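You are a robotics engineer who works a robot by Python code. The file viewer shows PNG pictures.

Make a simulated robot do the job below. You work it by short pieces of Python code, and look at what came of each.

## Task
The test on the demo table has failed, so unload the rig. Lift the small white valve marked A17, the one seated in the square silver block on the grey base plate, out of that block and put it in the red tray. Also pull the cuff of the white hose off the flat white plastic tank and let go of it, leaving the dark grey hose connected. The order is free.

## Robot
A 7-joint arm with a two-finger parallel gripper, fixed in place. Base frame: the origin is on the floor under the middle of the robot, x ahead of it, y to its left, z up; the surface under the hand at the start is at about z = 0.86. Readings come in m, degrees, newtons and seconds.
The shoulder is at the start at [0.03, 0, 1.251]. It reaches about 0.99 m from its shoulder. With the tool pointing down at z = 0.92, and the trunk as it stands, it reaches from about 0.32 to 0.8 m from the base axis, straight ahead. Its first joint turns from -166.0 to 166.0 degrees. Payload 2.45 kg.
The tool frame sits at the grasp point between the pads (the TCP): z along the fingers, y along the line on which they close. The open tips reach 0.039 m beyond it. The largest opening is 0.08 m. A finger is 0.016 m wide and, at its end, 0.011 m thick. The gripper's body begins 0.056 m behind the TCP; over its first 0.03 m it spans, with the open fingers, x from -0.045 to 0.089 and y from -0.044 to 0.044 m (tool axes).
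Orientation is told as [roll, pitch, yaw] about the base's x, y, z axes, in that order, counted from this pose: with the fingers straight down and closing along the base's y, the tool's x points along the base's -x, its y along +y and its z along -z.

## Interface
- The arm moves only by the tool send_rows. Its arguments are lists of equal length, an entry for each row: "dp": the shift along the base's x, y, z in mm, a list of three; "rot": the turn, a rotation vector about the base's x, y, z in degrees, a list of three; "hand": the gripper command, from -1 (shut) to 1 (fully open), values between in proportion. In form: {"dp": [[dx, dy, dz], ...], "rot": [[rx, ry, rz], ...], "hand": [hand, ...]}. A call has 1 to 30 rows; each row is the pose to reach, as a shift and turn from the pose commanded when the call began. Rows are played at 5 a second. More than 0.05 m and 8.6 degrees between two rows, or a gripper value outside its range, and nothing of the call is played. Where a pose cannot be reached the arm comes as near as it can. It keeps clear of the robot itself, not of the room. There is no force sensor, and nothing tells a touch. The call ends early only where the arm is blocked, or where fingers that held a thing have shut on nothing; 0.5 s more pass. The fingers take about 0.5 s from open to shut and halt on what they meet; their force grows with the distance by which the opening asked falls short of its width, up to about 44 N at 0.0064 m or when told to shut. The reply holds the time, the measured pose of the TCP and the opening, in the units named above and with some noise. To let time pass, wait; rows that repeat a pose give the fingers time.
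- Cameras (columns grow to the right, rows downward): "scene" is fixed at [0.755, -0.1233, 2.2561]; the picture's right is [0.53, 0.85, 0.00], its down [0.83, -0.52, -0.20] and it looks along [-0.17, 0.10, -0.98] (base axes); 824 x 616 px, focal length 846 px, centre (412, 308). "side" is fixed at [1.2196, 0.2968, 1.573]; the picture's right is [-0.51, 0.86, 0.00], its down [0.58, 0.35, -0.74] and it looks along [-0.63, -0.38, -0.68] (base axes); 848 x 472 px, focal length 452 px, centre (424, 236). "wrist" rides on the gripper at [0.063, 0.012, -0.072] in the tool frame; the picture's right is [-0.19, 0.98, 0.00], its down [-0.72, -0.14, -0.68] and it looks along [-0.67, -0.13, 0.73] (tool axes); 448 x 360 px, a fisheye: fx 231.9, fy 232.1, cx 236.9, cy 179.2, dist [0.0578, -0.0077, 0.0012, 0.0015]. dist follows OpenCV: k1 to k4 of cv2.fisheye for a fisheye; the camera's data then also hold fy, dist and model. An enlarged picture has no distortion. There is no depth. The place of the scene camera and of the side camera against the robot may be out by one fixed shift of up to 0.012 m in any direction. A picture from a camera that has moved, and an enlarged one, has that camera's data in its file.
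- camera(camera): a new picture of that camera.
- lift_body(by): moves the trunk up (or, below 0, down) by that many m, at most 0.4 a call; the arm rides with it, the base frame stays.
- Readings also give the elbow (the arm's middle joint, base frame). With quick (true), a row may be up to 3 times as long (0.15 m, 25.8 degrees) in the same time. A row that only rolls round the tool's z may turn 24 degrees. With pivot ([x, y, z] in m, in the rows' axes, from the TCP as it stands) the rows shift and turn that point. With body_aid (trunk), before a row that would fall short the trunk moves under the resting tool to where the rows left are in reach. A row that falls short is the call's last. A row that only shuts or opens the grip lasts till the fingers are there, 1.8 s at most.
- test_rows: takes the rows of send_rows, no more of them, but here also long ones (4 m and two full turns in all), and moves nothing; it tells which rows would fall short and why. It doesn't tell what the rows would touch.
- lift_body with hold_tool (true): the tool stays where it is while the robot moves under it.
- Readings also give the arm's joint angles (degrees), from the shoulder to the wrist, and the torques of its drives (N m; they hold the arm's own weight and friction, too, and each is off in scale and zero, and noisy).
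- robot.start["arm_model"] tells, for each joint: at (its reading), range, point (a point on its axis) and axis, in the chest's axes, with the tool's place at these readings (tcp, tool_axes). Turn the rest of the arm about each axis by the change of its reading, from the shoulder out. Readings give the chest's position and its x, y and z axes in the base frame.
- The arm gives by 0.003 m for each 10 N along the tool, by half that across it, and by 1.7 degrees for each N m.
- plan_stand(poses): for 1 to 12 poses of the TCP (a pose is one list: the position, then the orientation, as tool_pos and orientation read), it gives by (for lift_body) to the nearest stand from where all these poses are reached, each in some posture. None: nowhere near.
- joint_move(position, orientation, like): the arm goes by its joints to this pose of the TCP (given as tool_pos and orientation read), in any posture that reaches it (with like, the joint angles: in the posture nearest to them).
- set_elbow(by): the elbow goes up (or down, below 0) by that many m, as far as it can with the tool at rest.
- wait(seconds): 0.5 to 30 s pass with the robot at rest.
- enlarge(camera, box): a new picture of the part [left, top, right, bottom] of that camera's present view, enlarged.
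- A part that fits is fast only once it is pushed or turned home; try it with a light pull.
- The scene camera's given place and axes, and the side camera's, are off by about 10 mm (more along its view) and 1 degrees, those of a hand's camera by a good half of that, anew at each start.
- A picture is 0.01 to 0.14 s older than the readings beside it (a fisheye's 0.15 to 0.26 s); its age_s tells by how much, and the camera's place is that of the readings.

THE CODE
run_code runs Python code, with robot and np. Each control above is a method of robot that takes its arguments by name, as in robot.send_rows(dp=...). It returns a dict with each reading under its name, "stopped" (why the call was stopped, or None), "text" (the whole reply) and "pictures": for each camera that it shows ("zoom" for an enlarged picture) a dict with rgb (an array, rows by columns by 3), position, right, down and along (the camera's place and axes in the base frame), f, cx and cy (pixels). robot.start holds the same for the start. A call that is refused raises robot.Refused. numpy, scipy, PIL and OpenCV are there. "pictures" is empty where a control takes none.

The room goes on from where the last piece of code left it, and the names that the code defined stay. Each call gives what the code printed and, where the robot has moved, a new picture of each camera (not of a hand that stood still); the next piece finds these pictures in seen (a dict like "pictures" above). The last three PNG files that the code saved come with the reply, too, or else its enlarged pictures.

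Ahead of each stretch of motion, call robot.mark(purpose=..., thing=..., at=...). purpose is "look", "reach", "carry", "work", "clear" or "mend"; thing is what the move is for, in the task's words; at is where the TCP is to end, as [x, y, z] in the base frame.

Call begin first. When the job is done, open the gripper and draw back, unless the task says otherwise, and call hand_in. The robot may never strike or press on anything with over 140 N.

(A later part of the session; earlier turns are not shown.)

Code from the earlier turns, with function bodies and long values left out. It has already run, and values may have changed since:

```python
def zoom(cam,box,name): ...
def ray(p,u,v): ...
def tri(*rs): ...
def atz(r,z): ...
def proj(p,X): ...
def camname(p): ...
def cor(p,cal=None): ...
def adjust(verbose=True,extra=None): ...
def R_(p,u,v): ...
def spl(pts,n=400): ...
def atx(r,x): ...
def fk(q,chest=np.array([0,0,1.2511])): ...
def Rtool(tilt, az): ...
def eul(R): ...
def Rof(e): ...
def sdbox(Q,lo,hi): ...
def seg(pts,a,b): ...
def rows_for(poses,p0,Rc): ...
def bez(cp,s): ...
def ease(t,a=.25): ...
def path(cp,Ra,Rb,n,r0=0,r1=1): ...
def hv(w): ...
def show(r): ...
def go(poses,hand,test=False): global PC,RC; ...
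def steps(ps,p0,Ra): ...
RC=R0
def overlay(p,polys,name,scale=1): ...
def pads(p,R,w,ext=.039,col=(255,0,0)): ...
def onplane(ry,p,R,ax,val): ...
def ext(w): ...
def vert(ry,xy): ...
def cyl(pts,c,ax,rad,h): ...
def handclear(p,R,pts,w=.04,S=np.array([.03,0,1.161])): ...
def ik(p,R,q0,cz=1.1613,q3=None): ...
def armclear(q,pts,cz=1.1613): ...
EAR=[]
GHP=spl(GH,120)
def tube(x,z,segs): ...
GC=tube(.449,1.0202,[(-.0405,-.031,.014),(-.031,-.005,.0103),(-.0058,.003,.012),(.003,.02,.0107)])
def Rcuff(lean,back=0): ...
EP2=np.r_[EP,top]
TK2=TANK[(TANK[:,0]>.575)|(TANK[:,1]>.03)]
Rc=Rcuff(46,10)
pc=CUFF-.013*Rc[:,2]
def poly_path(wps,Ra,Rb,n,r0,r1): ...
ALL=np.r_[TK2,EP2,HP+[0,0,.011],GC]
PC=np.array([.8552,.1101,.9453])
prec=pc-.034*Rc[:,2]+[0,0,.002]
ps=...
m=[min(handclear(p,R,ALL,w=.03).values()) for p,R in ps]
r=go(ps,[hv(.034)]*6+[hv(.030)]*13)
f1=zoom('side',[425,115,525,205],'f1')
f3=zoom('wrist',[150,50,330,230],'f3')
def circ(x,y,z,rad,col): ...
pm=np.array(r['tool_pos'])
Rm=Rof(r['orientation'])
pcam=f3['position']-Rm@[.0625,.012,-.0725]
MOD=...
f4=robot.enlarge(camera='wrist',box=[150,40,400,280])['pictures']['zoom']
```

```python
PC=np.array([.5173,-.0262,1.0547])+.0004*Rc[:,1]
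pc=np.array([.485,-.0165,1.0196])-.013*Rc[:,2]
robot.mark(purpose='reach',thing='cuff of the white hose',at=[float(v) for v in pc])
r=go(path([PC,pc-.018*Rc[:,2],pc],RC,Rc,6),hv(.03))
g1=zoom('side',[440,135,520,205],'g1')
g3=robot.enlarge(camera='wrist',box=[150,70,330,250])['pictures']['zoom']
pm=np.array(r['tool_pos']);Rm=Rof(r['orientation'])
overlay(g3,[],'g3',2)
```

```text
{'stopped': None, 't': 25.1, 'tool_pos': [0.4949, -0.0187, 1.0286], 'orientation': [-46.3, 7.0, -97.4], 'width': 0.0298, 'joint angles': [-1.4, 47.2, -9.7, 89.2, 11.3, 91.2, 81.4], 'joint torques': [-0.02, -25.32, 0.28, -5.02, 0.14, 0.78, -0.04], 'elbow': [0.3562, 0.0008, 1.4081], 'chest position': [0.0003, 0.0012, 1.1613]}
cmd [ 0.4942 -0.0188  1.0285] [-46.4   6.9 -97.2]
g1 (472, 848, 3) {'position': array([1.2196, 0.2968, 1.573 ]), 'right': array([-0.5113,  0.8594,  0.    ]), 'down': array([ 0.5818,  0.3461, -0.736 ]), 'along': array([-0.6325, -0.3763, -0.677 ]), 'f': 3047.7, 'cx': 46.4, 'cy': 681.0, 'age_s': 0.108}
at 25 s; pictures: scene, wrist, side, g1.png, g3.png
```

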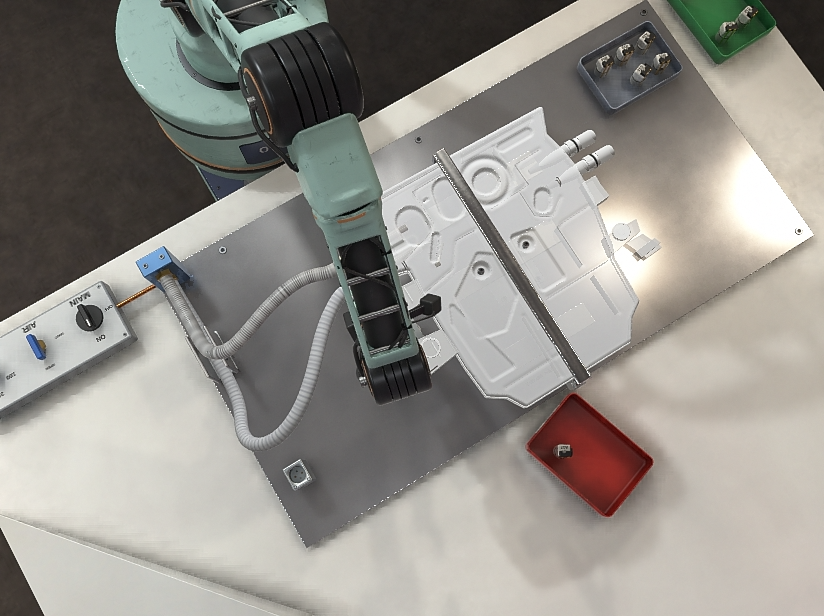

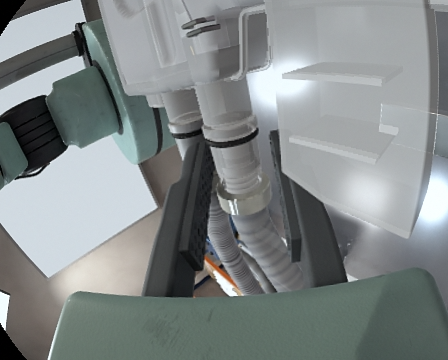

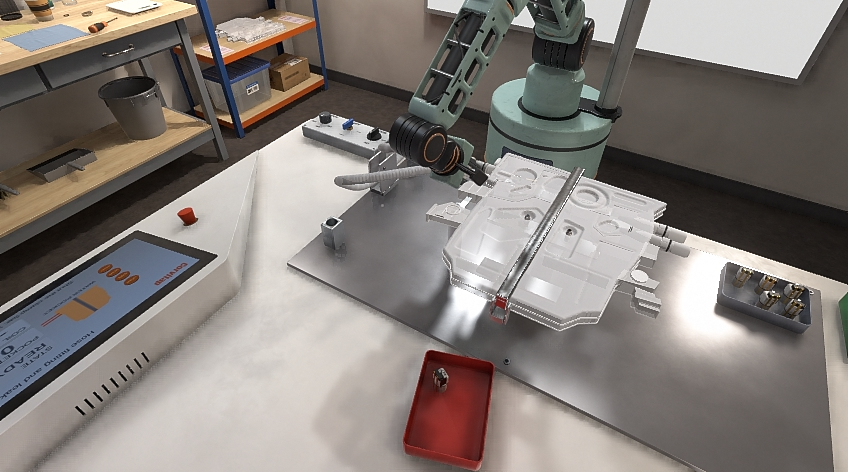

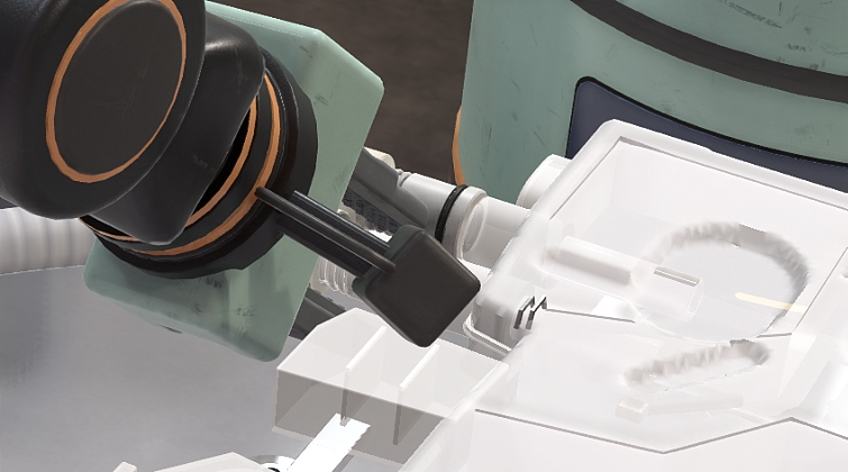

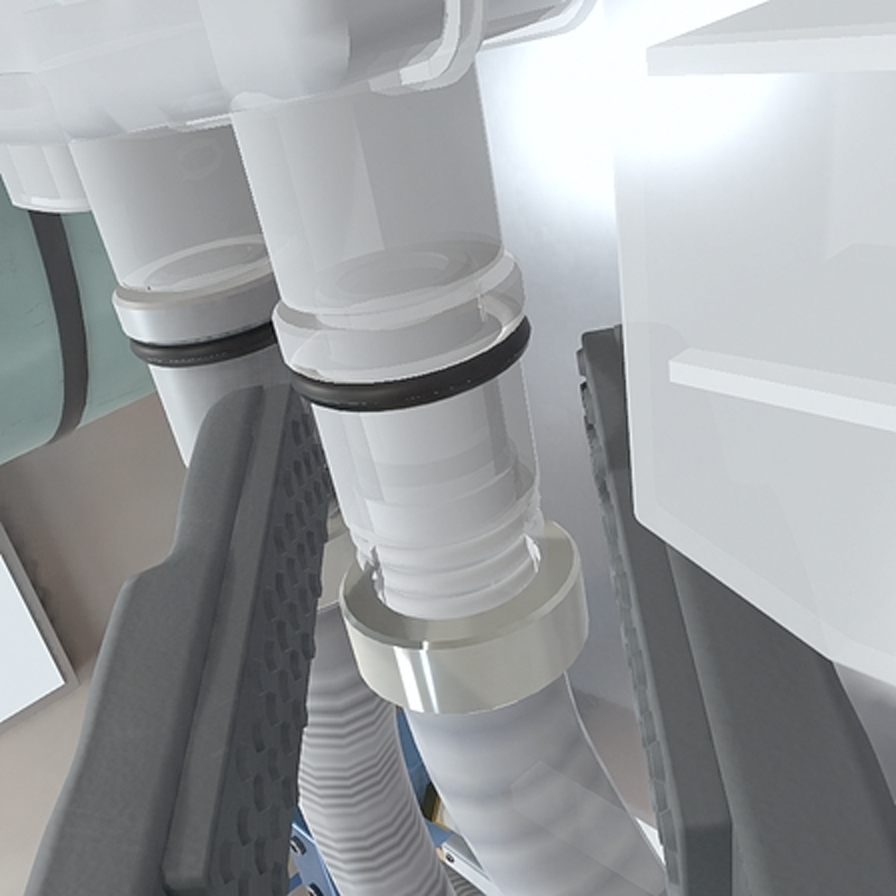

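```python
HC=hv(.0125)
r=go([(PC,RC)],HC)
if .016<r['width']<.026:
    po=PC+[0,-.04,0]
    robot.mark(purpose='work',thing='cuff of the white hose',at=[float(v) for v in po])
    r=go(path([PC,po],RC,RC,10),HC)
h1=zoom('side',[400,115,520,215],'h1')
h3=robot.enlarge(camera='wrist',box=[140,30,350,250])['pictures']['zoom'];overlay(h3,[],'h3',2)
```

```text
{'stopped': None, 't': 25.8, 'tool_pos': [0.4931, -0.0192, 1.0279], 'orientation': [-46.5, 7.1, -97.4], 'width': 0.0223, 'joint angles': [-1.4, 47.2, -9.6, 89.4, 11.2, 91.2, 81.3], 'joint torques': [-0.34, -25.13, 0.59, -7.3, 0.29, -0.13, 0.02], 'elbow': [0.3562, 0.0008, 1.4081], 'chest position': [-0.0014, 0.0003, 1.1618]}
cmd [ 0.4942 -0.0188  1.0285] [-46.4   6.9 -97.2]
{'stopped': None, 't': 28.2, 'tool_pos': [0.4947, -0.06, 1.0275], 'orientation': [-46.4, 7.2, -97.3], 'width': 0.0223, 'joint angles': [1.6, 47.9, -11.0, 88.2, 9.2, 91.7, 78.0], 'joint torques': [0.51, -25.1, -0.82, -5.36, -0.21, 0.85, -0.04], 'elbow': [0.3566, -0.0166, 1.4027], 'chest position': [0.0009, -0.0, 1.1637]}
cmd [ 0.4942 -0.0588  1.0285] [-46.4   6.9 -97.2]
h1 (472, 848, 3) {'position': array([1.2196, 0.2968, 1.573 ]), 'right': array([-0.5113,  0.8594,  0.    ]), 'down': array([ 0.5818,  0.3461, -0.736 ]), 'along': array([-0.6325, -0.3763, -0.677 ]), 'f': 2133.4, 'cx': 254.1, 'cy': 571.1, 'age_s': 0.056}
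at 28 s; pictures: scene, wrist, side, h1.png, h3.png
```

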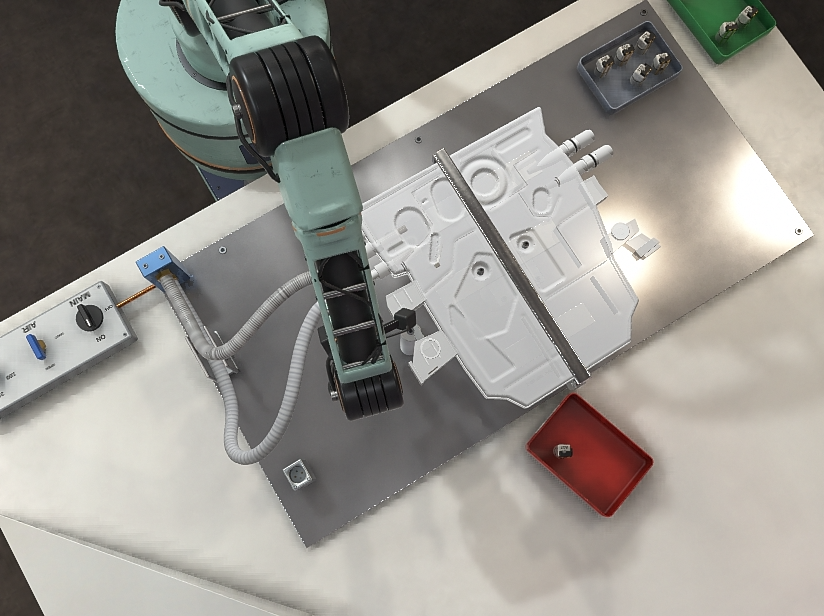

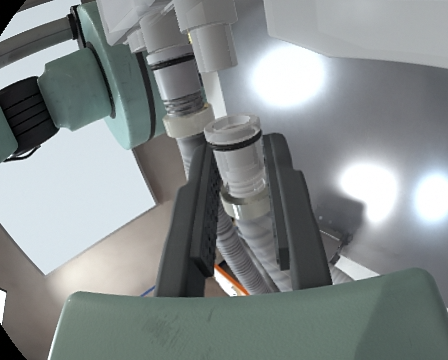

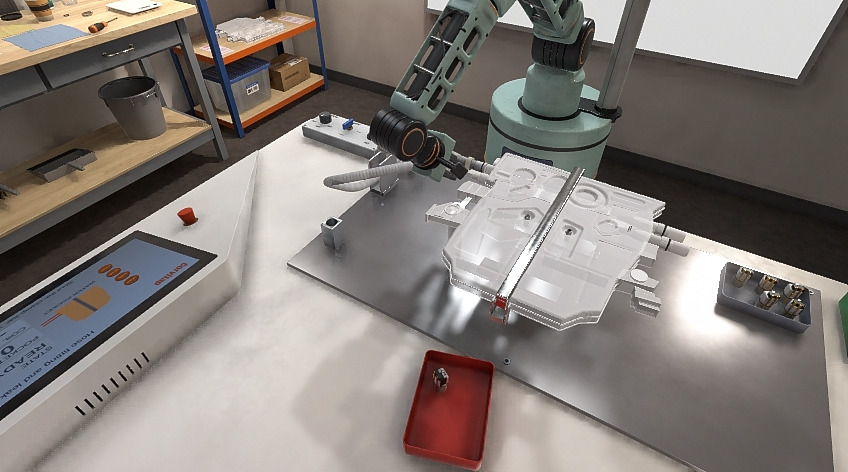

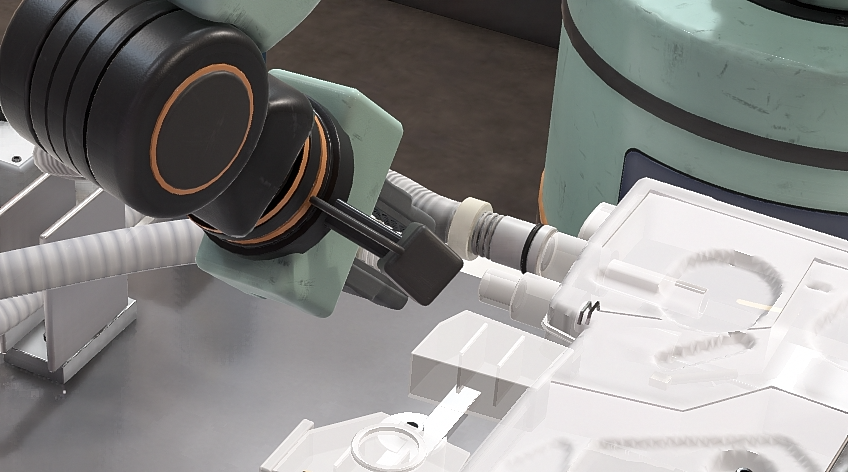

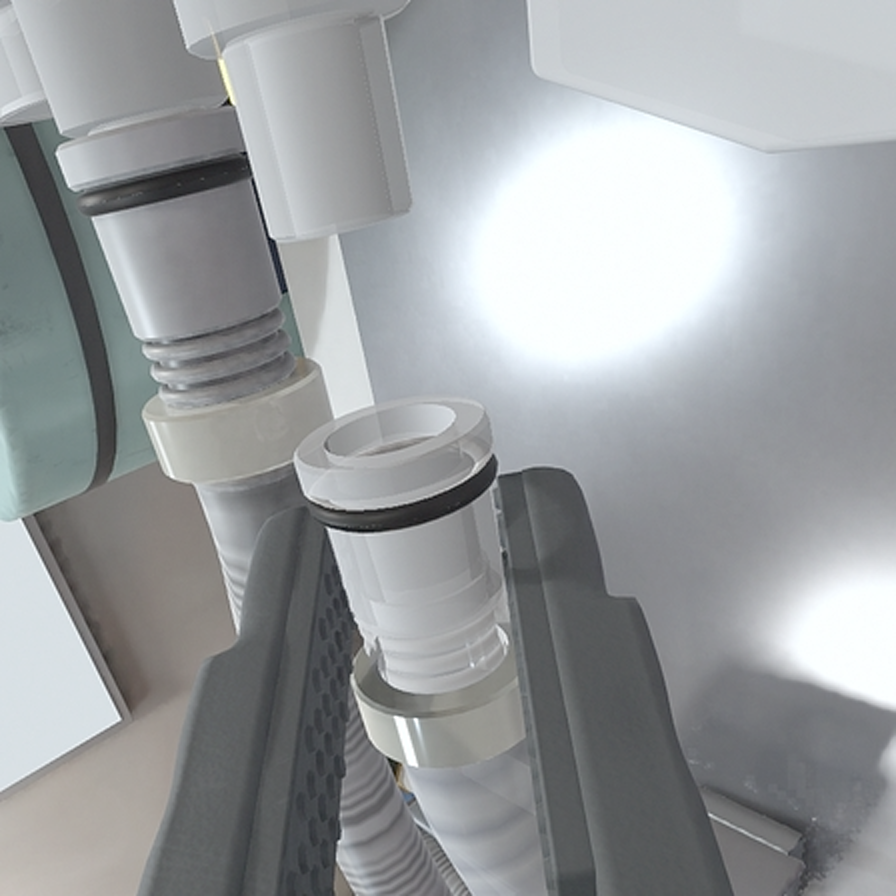

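```python
Rd=Rcuff(15,10);pd=np.array([.528,-.108,.891])-.013*Rd[:,2]
SP=tube(.485,1.0196,[(-.016,.024,.0107)])
OB=np.r_[TK2,EP2,GC,SP]
ps=path([PC,[.525,-.115,1.02],pd+[0,0,.08],pd],RC,Rd,13,.1,1)
m=[(min(handclear(p,R,OB,w=.0223).values()),round(min(handclear(p,R,GHP,w=.0223).values())-.0105,3)) for p,R in ps];print(m,steps(ps,PC,RC))
print('lowest tip when open',min((pd+Rd@[x,y,ext(.044)])[2] for x in(-.008,.008) for y in(-.0335,.0335)))
assert min(a for a,b in m)>.006 and min(b for a,b in m)>.005
go(ps,HC,test=True)
robot.mark(purpose='carry',thing='cuff of the white hose',at=[float(v) for v in pd])
r=go(ps,HC)
i1=zoom('side',[300,120,520,280],'i1')
i2=zoom('scene',[150,230,450,500],'i2')
```

```text
[(0.0108, 0.01), (0.0175, 0.014), (0.0167, 0.023), (0.0146, 0.032), (0.0113, 0.043), (0.0133, 0.054), (0.0141, 0.065), (0.0161, 0.061), (0.0173, 0.058), (0.0194, 0.058), (0.0215, 0.058), (0.0231, 0.057), (0.0237, 0.057)] (np.float64(0.01643720566020788), np.float64(3.532763532763535))
lowest tip when open 0.8669567560852716
every row is in reach
{'stopped': None, 't': 31.2, 'tool_pos': [0.534, -0.1098, 0.9036], 'orientation': [-15.5, 9.6, -92.9], 'width': 0.0223, 'joint angles': [8.6, 50.6, -8.3, 96.9, 15.6, 51.2, 64.9], 'joint torques': [1.34, -25.41, -0.98, -4.54, -0.18, 0.03, -0.06], 'elbow': [0.3646, -0.0565, 1.387], 'chest position': [0.0009, 0.0001, 1.1637]}
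cmd [ 0.5313 -0.1103  0.9034] [-15.2   9.7 -92.6]
i1 (472, 848, 3) {'position': array([1.2196, 0.2968, 1.573 ]), 'right': array([-0.5113,  0.8594,  0.    ]), 'down': array([ 0.5818,  0.3461, -0.736 ]), 'along': array([-0.6325, -0.3763, -0.677 ]), 'f': 1333.4, 'cx': 465.3, 'cy': 342.2, 'age_s': 0.054}
i2 (616, 824, 3) {'position': array([ 0.755 , -0.1233,  2.2561]), 'right': array([0.5313, 0.8472, 0.    ]), 'down': array([ 0.8307, -0.521 , -0.1961]), 'along': array([-0.1662,  0.1042, -0.9806]), 'f': 1930.6, 'cx': 667.5, 'cy': 178.0, 'age_s': 0.091}
at 31 s; pictures: scene, wrist, side, i1.png, i2.png
```

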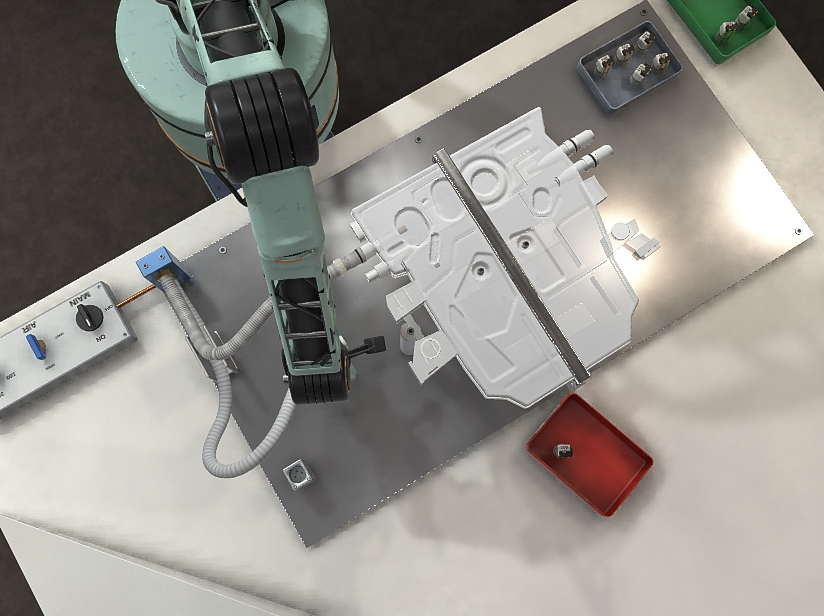

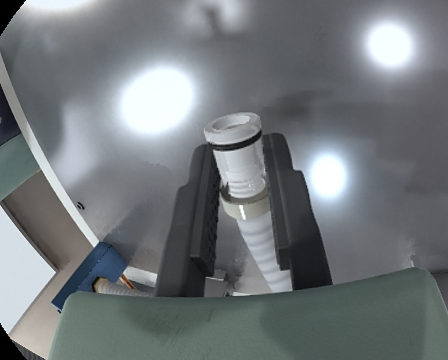

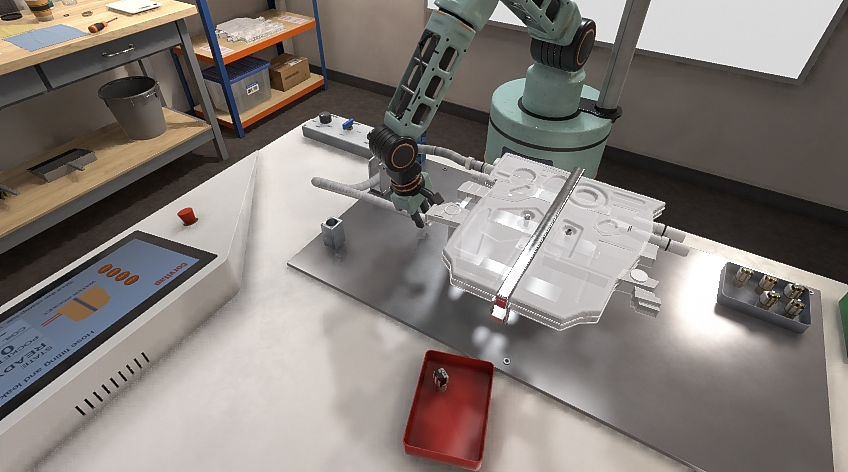

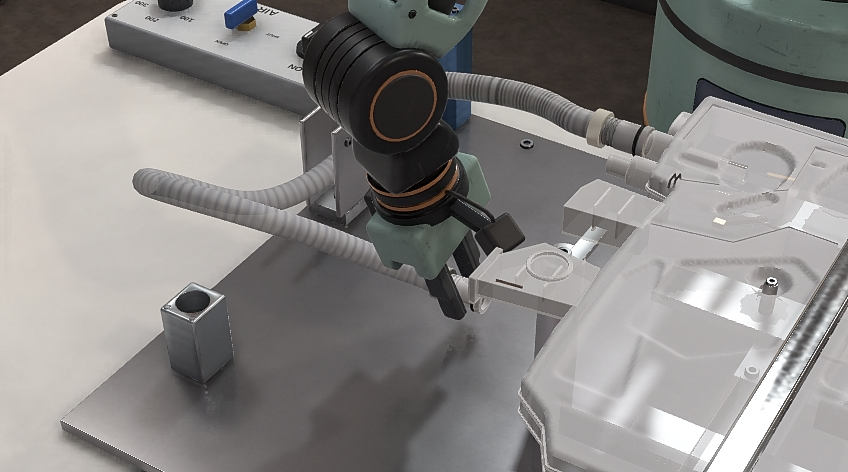

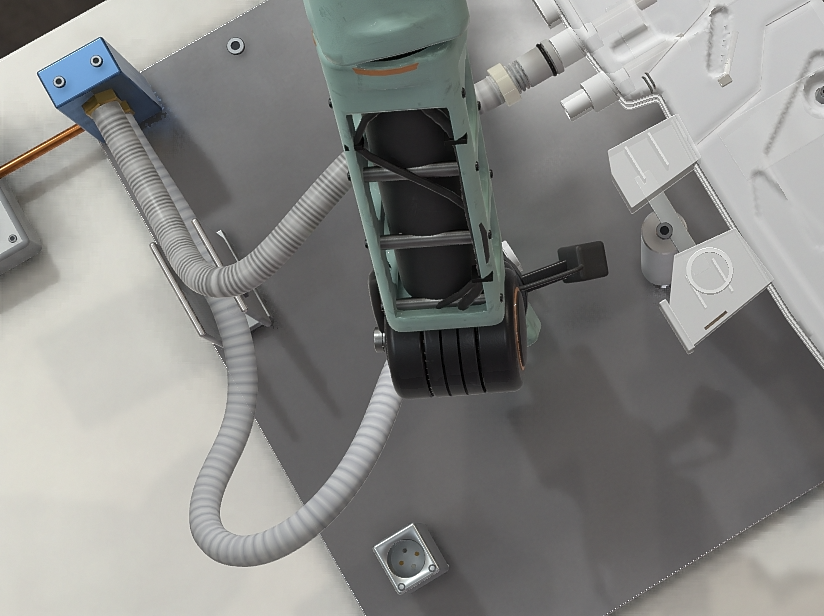

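```python
pend=np.array([.545,-.135,1.13])
robot.mark(purpose='clear',thing='cuff of the white hose',at=[float(v) for v in pend])
r=go([(PC,RC)],hv(.046))
j1=zoom('side',[300,120,520,280],'j1')
j2=zoom('scene',[150,230,450,500],'j2')
```

```text
{'stopped': None, 't': 32.0, 'tool_pos': [0.534, -0.1102, 0.9041], 'orientation': [-15.3, 9.8, -92.8], 'width': 0.0454, 'joint angles': [8.9, 50.5, -8.1, 97.0, 15.8, 51.1, 64.5], 'joint torques': [0.75, -25.0, 0.21, -4.67, 0.06, 0.32, -0.08], 'elbow': [0.3642, -0.0587, 1.3899], 'chest position': [0.0009, -0.0, 1.1637]}
cmd [ 0.5313 -0.1103  0.9034] [-15.2   9.7 -92.6]
j1 (472, 848, 3) {'position': array([1.2196, 0.2968, 1.573 ]), 'right': array([-0.5113,  0.8594,  0.    ]), 'down': array([ 0.5818,  0.3461, -0.736 ]), 'along': array([-0.6325, -0.3763, -0.677 ]), 'f': 1333.4, 'cx': 465.3, 'cy': 342.2, 'age_s': 0.053}
j2 (616, 824, 3) {'position': array([ 0.755 , -0.1233,  2.2561]), 'right': array([0.5313, 0.8472, 0.    ]), 'down': array([ 0.8307, -0.521 , -0.1961]), 'along': array([-0.1662,  0.1042, -0.9806]), 'f': 1930.6, 'cx': 667.5, 'cy': 178.0, 'age_s': 0.091}
at 32 s; pictures: scene, wrist, side, j1.png, j2.png
```

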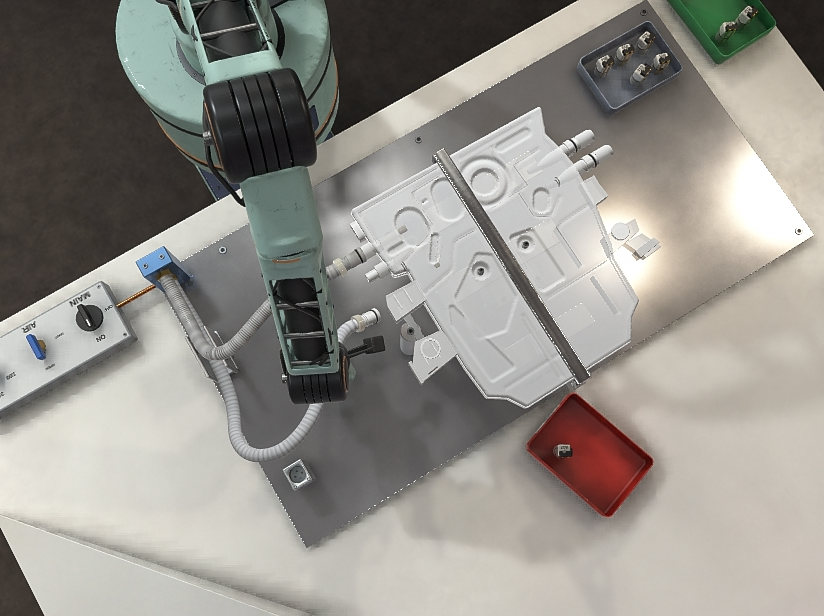

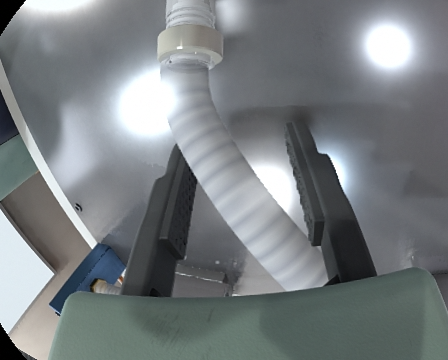

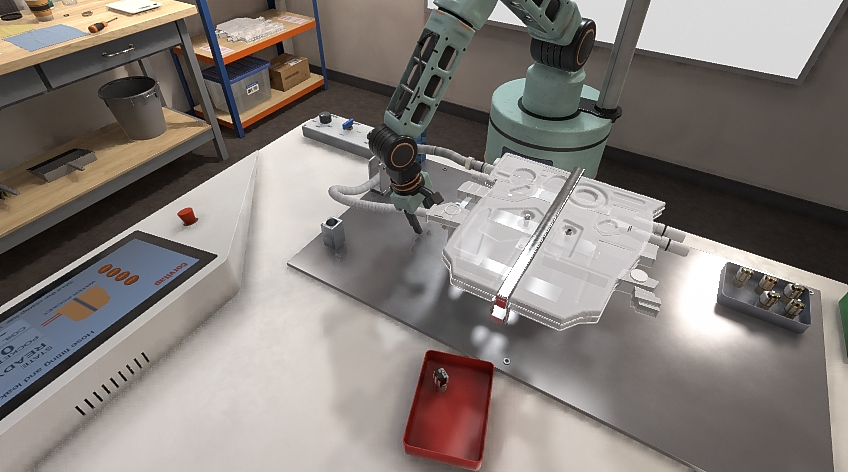

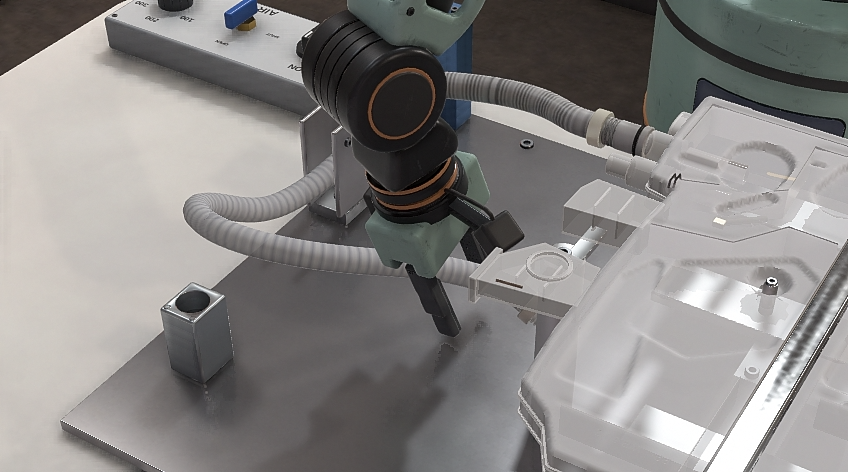

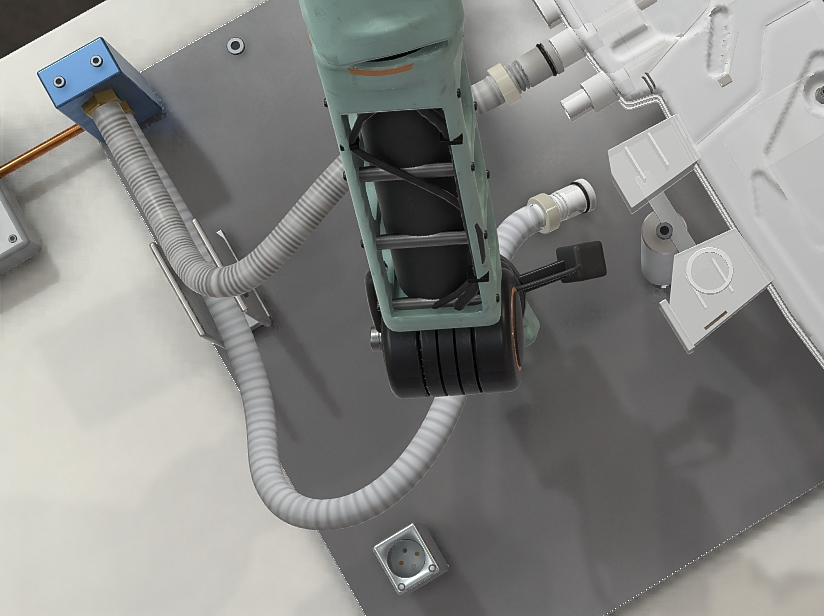

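```python
print('collar',tri(R_(j2,545,213),R_(seen['wrist'],190,45)))
pmid=PC+[.01,-.012,.09]
r=go(path([PC,pmid],RC,RC,9),[hv(w) for w in(.046,.046,.052,.06,.07,.08,.08,.08,.08)])
k1=zoom('side',[300,120,520,280],'k1')
k2=zoom('scene',[150,230,450,500],'k2')
```

```text
collar (array([ 0.5113, -0.0522,  0.8746]), [0.0009, 0.0009])
{'stopped': None, 't': 34.2, 'tool_pos': [0.5422, -0.1225, 0.9932], 'orientation': [-15.2, 9.8, -92.7], 'width': 0.0797, 'joint angles': [9.4, 42.5, -8.9, 94.9, 13.2, 60.9, 66.2], 'joint torques': [-0.84, -24.65, 0.29, -5.95, 0.02, 0.34, -0.04], 'elbow': [0.3273, -0.0553, 1.433], 'chest position': [0.001, 0.0001, 1.1614]}
cmd [ 0.5413 -0.1223  0.9934] [-15.2   9.7 -92.6]
k1 (472, 848, 3) {'position': array([1.2196, 0.2968, 1.573 ]), 'right': array([-0.5113,  0.8594,  0.    ]), 'down': array([ 0.5818,  0.3461, -0.736 ]), 'along': array([-0.6325, -0.3763, -0.677 ]), 'f': 1333.4, 'cx': 465.3, 'cy': 342.2, 'age_s': 0.069}
k2 (616, 824, 3) {'position': array([ 0.755 , -0.1233,  2.2561]), 'right': array([0.5313, 0.8472, 0.    ]), 'down': array([ 0.8307, -0.521 , -0.1961]), 'along': array([-0.1662,  0.1042, -0.9806]), 'f': 1930.6, 'cx': 667.5, 'cy': 178.0, 'age_s': 0.073}
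at 35 s; pictures: scene, wrist, side, k1.png, k2.png
```

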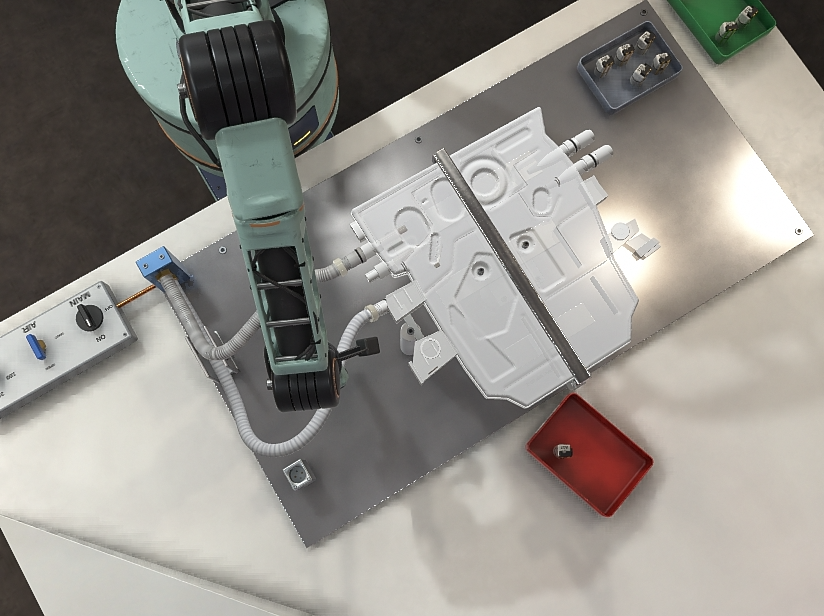

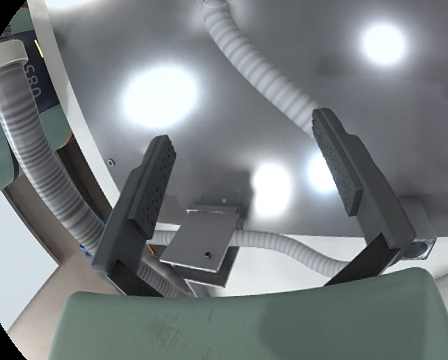

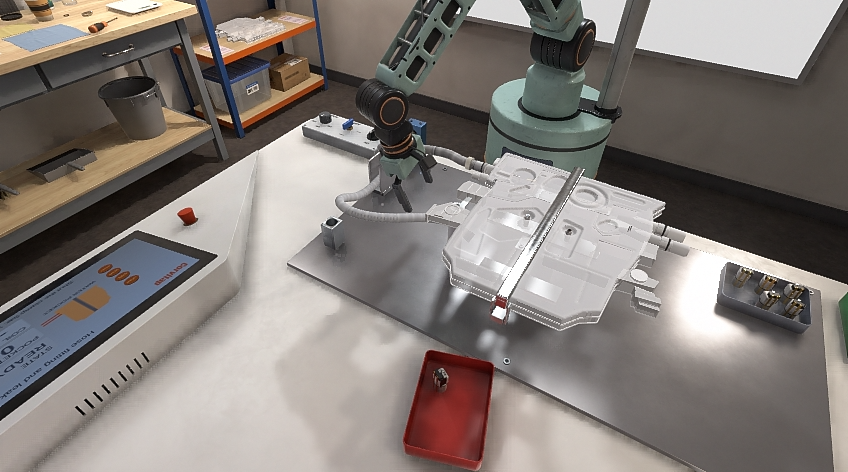

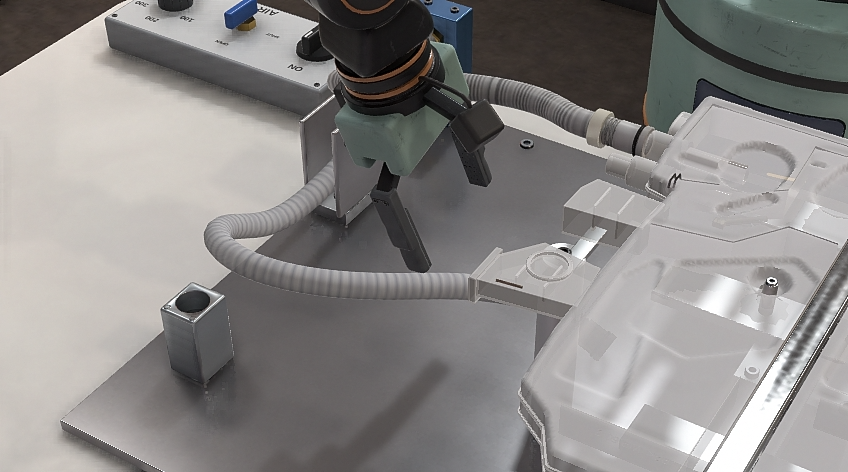

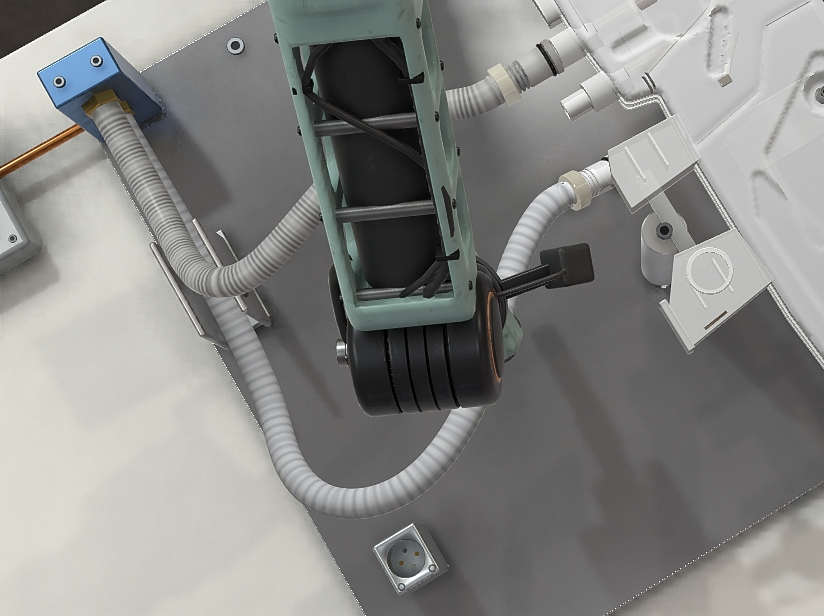

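```python
pend=np.array([.555,-.15,1.17])
robot.mark(purpose='clear',thing='cuff of the white hose',at=[float(v) for v in pend])
r=go(path([PC,pend],RC,RC,8),1)
l1=zoom('scene',[290,210,430,330],'l1')
l2=zoom('side',[440,140,530,200],'l2')
l3=zoom('scene',[500,360,680,530],'l3')
```

```text
{'stopped': None, 't': 36.8, 'tool_pos': [0.5545, -0.1486, 1.1705], 'orientation': [-15.2, 9.8, -92.7], 'width': 0.0797, 'joint angles': [10.2, 32.3, -11.4, 82.6, 10.5, 83.4, 67.8], 'joint torques': [-0.52, -23.42, 0.53, -7.4, 0.12, 0.37, -0.03], 'elbow': [0.273, -0.0534, 1.482], 'chest position': [0.0009, 0.0001, 1.1614]}
cmd [ 0.555 -0.15   1.17 ] [-15.2   9.7 -92.6]
l1 (616, 824, 3) {'position': array([ 0.755 , -0.1233,  2.2561]), 'right': array([0.5313, 0.8472, 0.    ]), 'down': array([ 0.8307, -0.521 , -0.1961]), 'along': array([-0.1662,  0.1042, -0.9806]), 'f': 4343.9, 'cx': 678.9, 'cy': 503.1, 'age_s': 0.088}
l2 (472, 848, 3) {'position': array([1.2196, 0.2968, 1.573 ]), 'right': array([-0.5113,  0.8594,  0.    ]), 'down': array([ 0.5818,  0.3461, -0.736 ]), 'along': array([-0.6325, -0.3763, -0.677 ]), 'f': 3555.7, 'cx': -55.9, 'cy': 755.2, 'age_s': 0.117}
l3 (616, 824, 3) {'position': array([ 0.755 , -0.1233,  2.2561]), 'right': array([0.5313, 0.8472, 0.    ]), 'down': array([ 0.8307, -0.521 , -0.1961]), 'along': array([-0.1662,  0.1042, -0.9806]), 'f': 3066.3, 'cx': -233.0, 'cy': -188.4, 'age_s': 0.088}
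at 37 s; pictures: scene, wrist, side, l1.png, l2.png, l3.png
```

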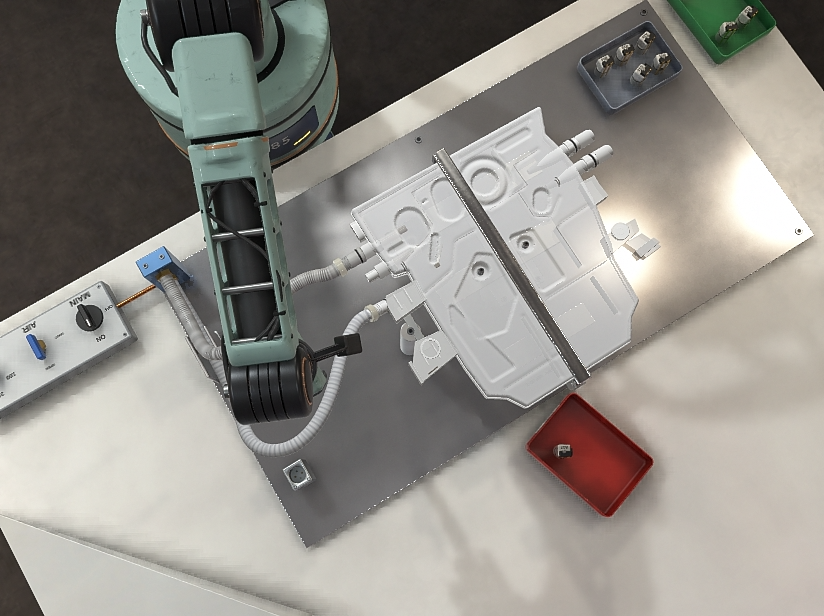

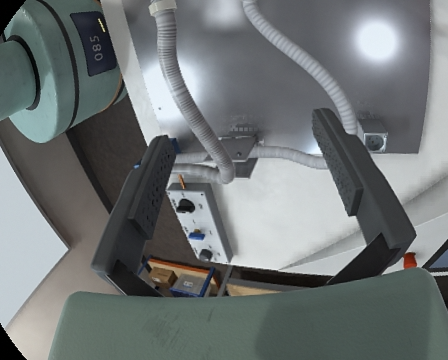

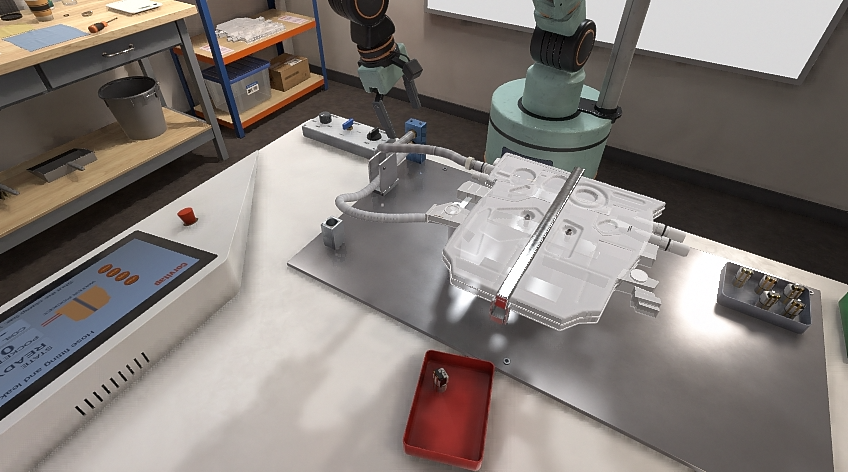

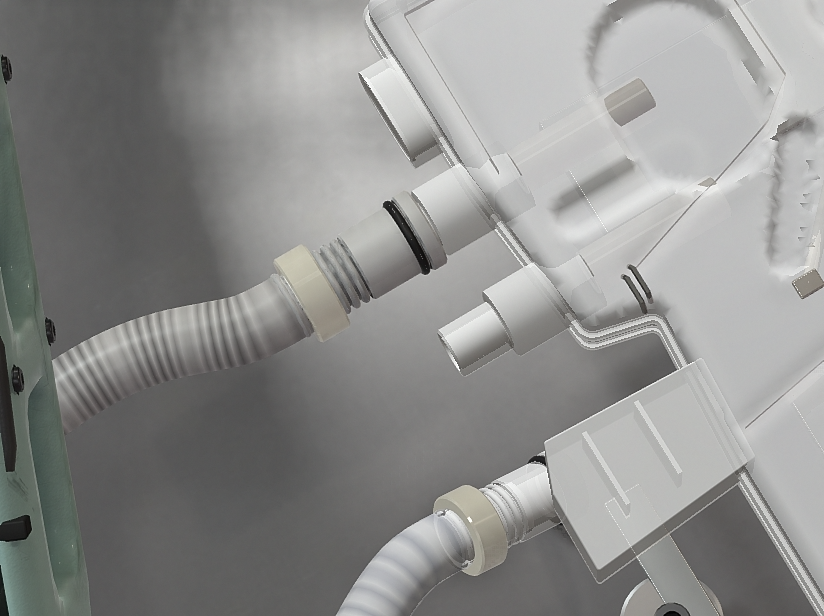

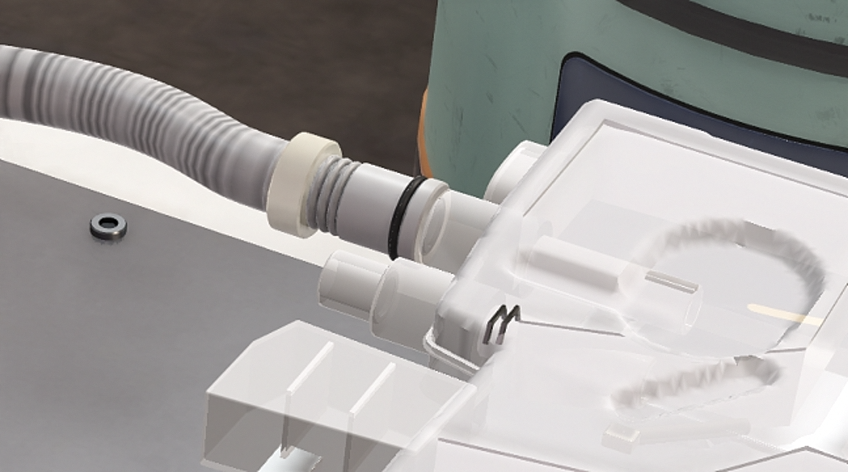

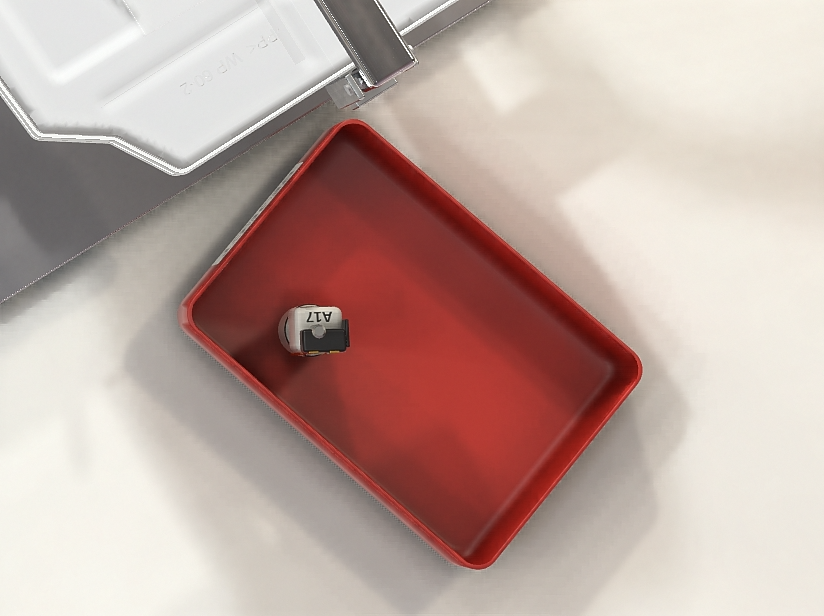

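Request:
hand_in()

```text
Handed in.
```

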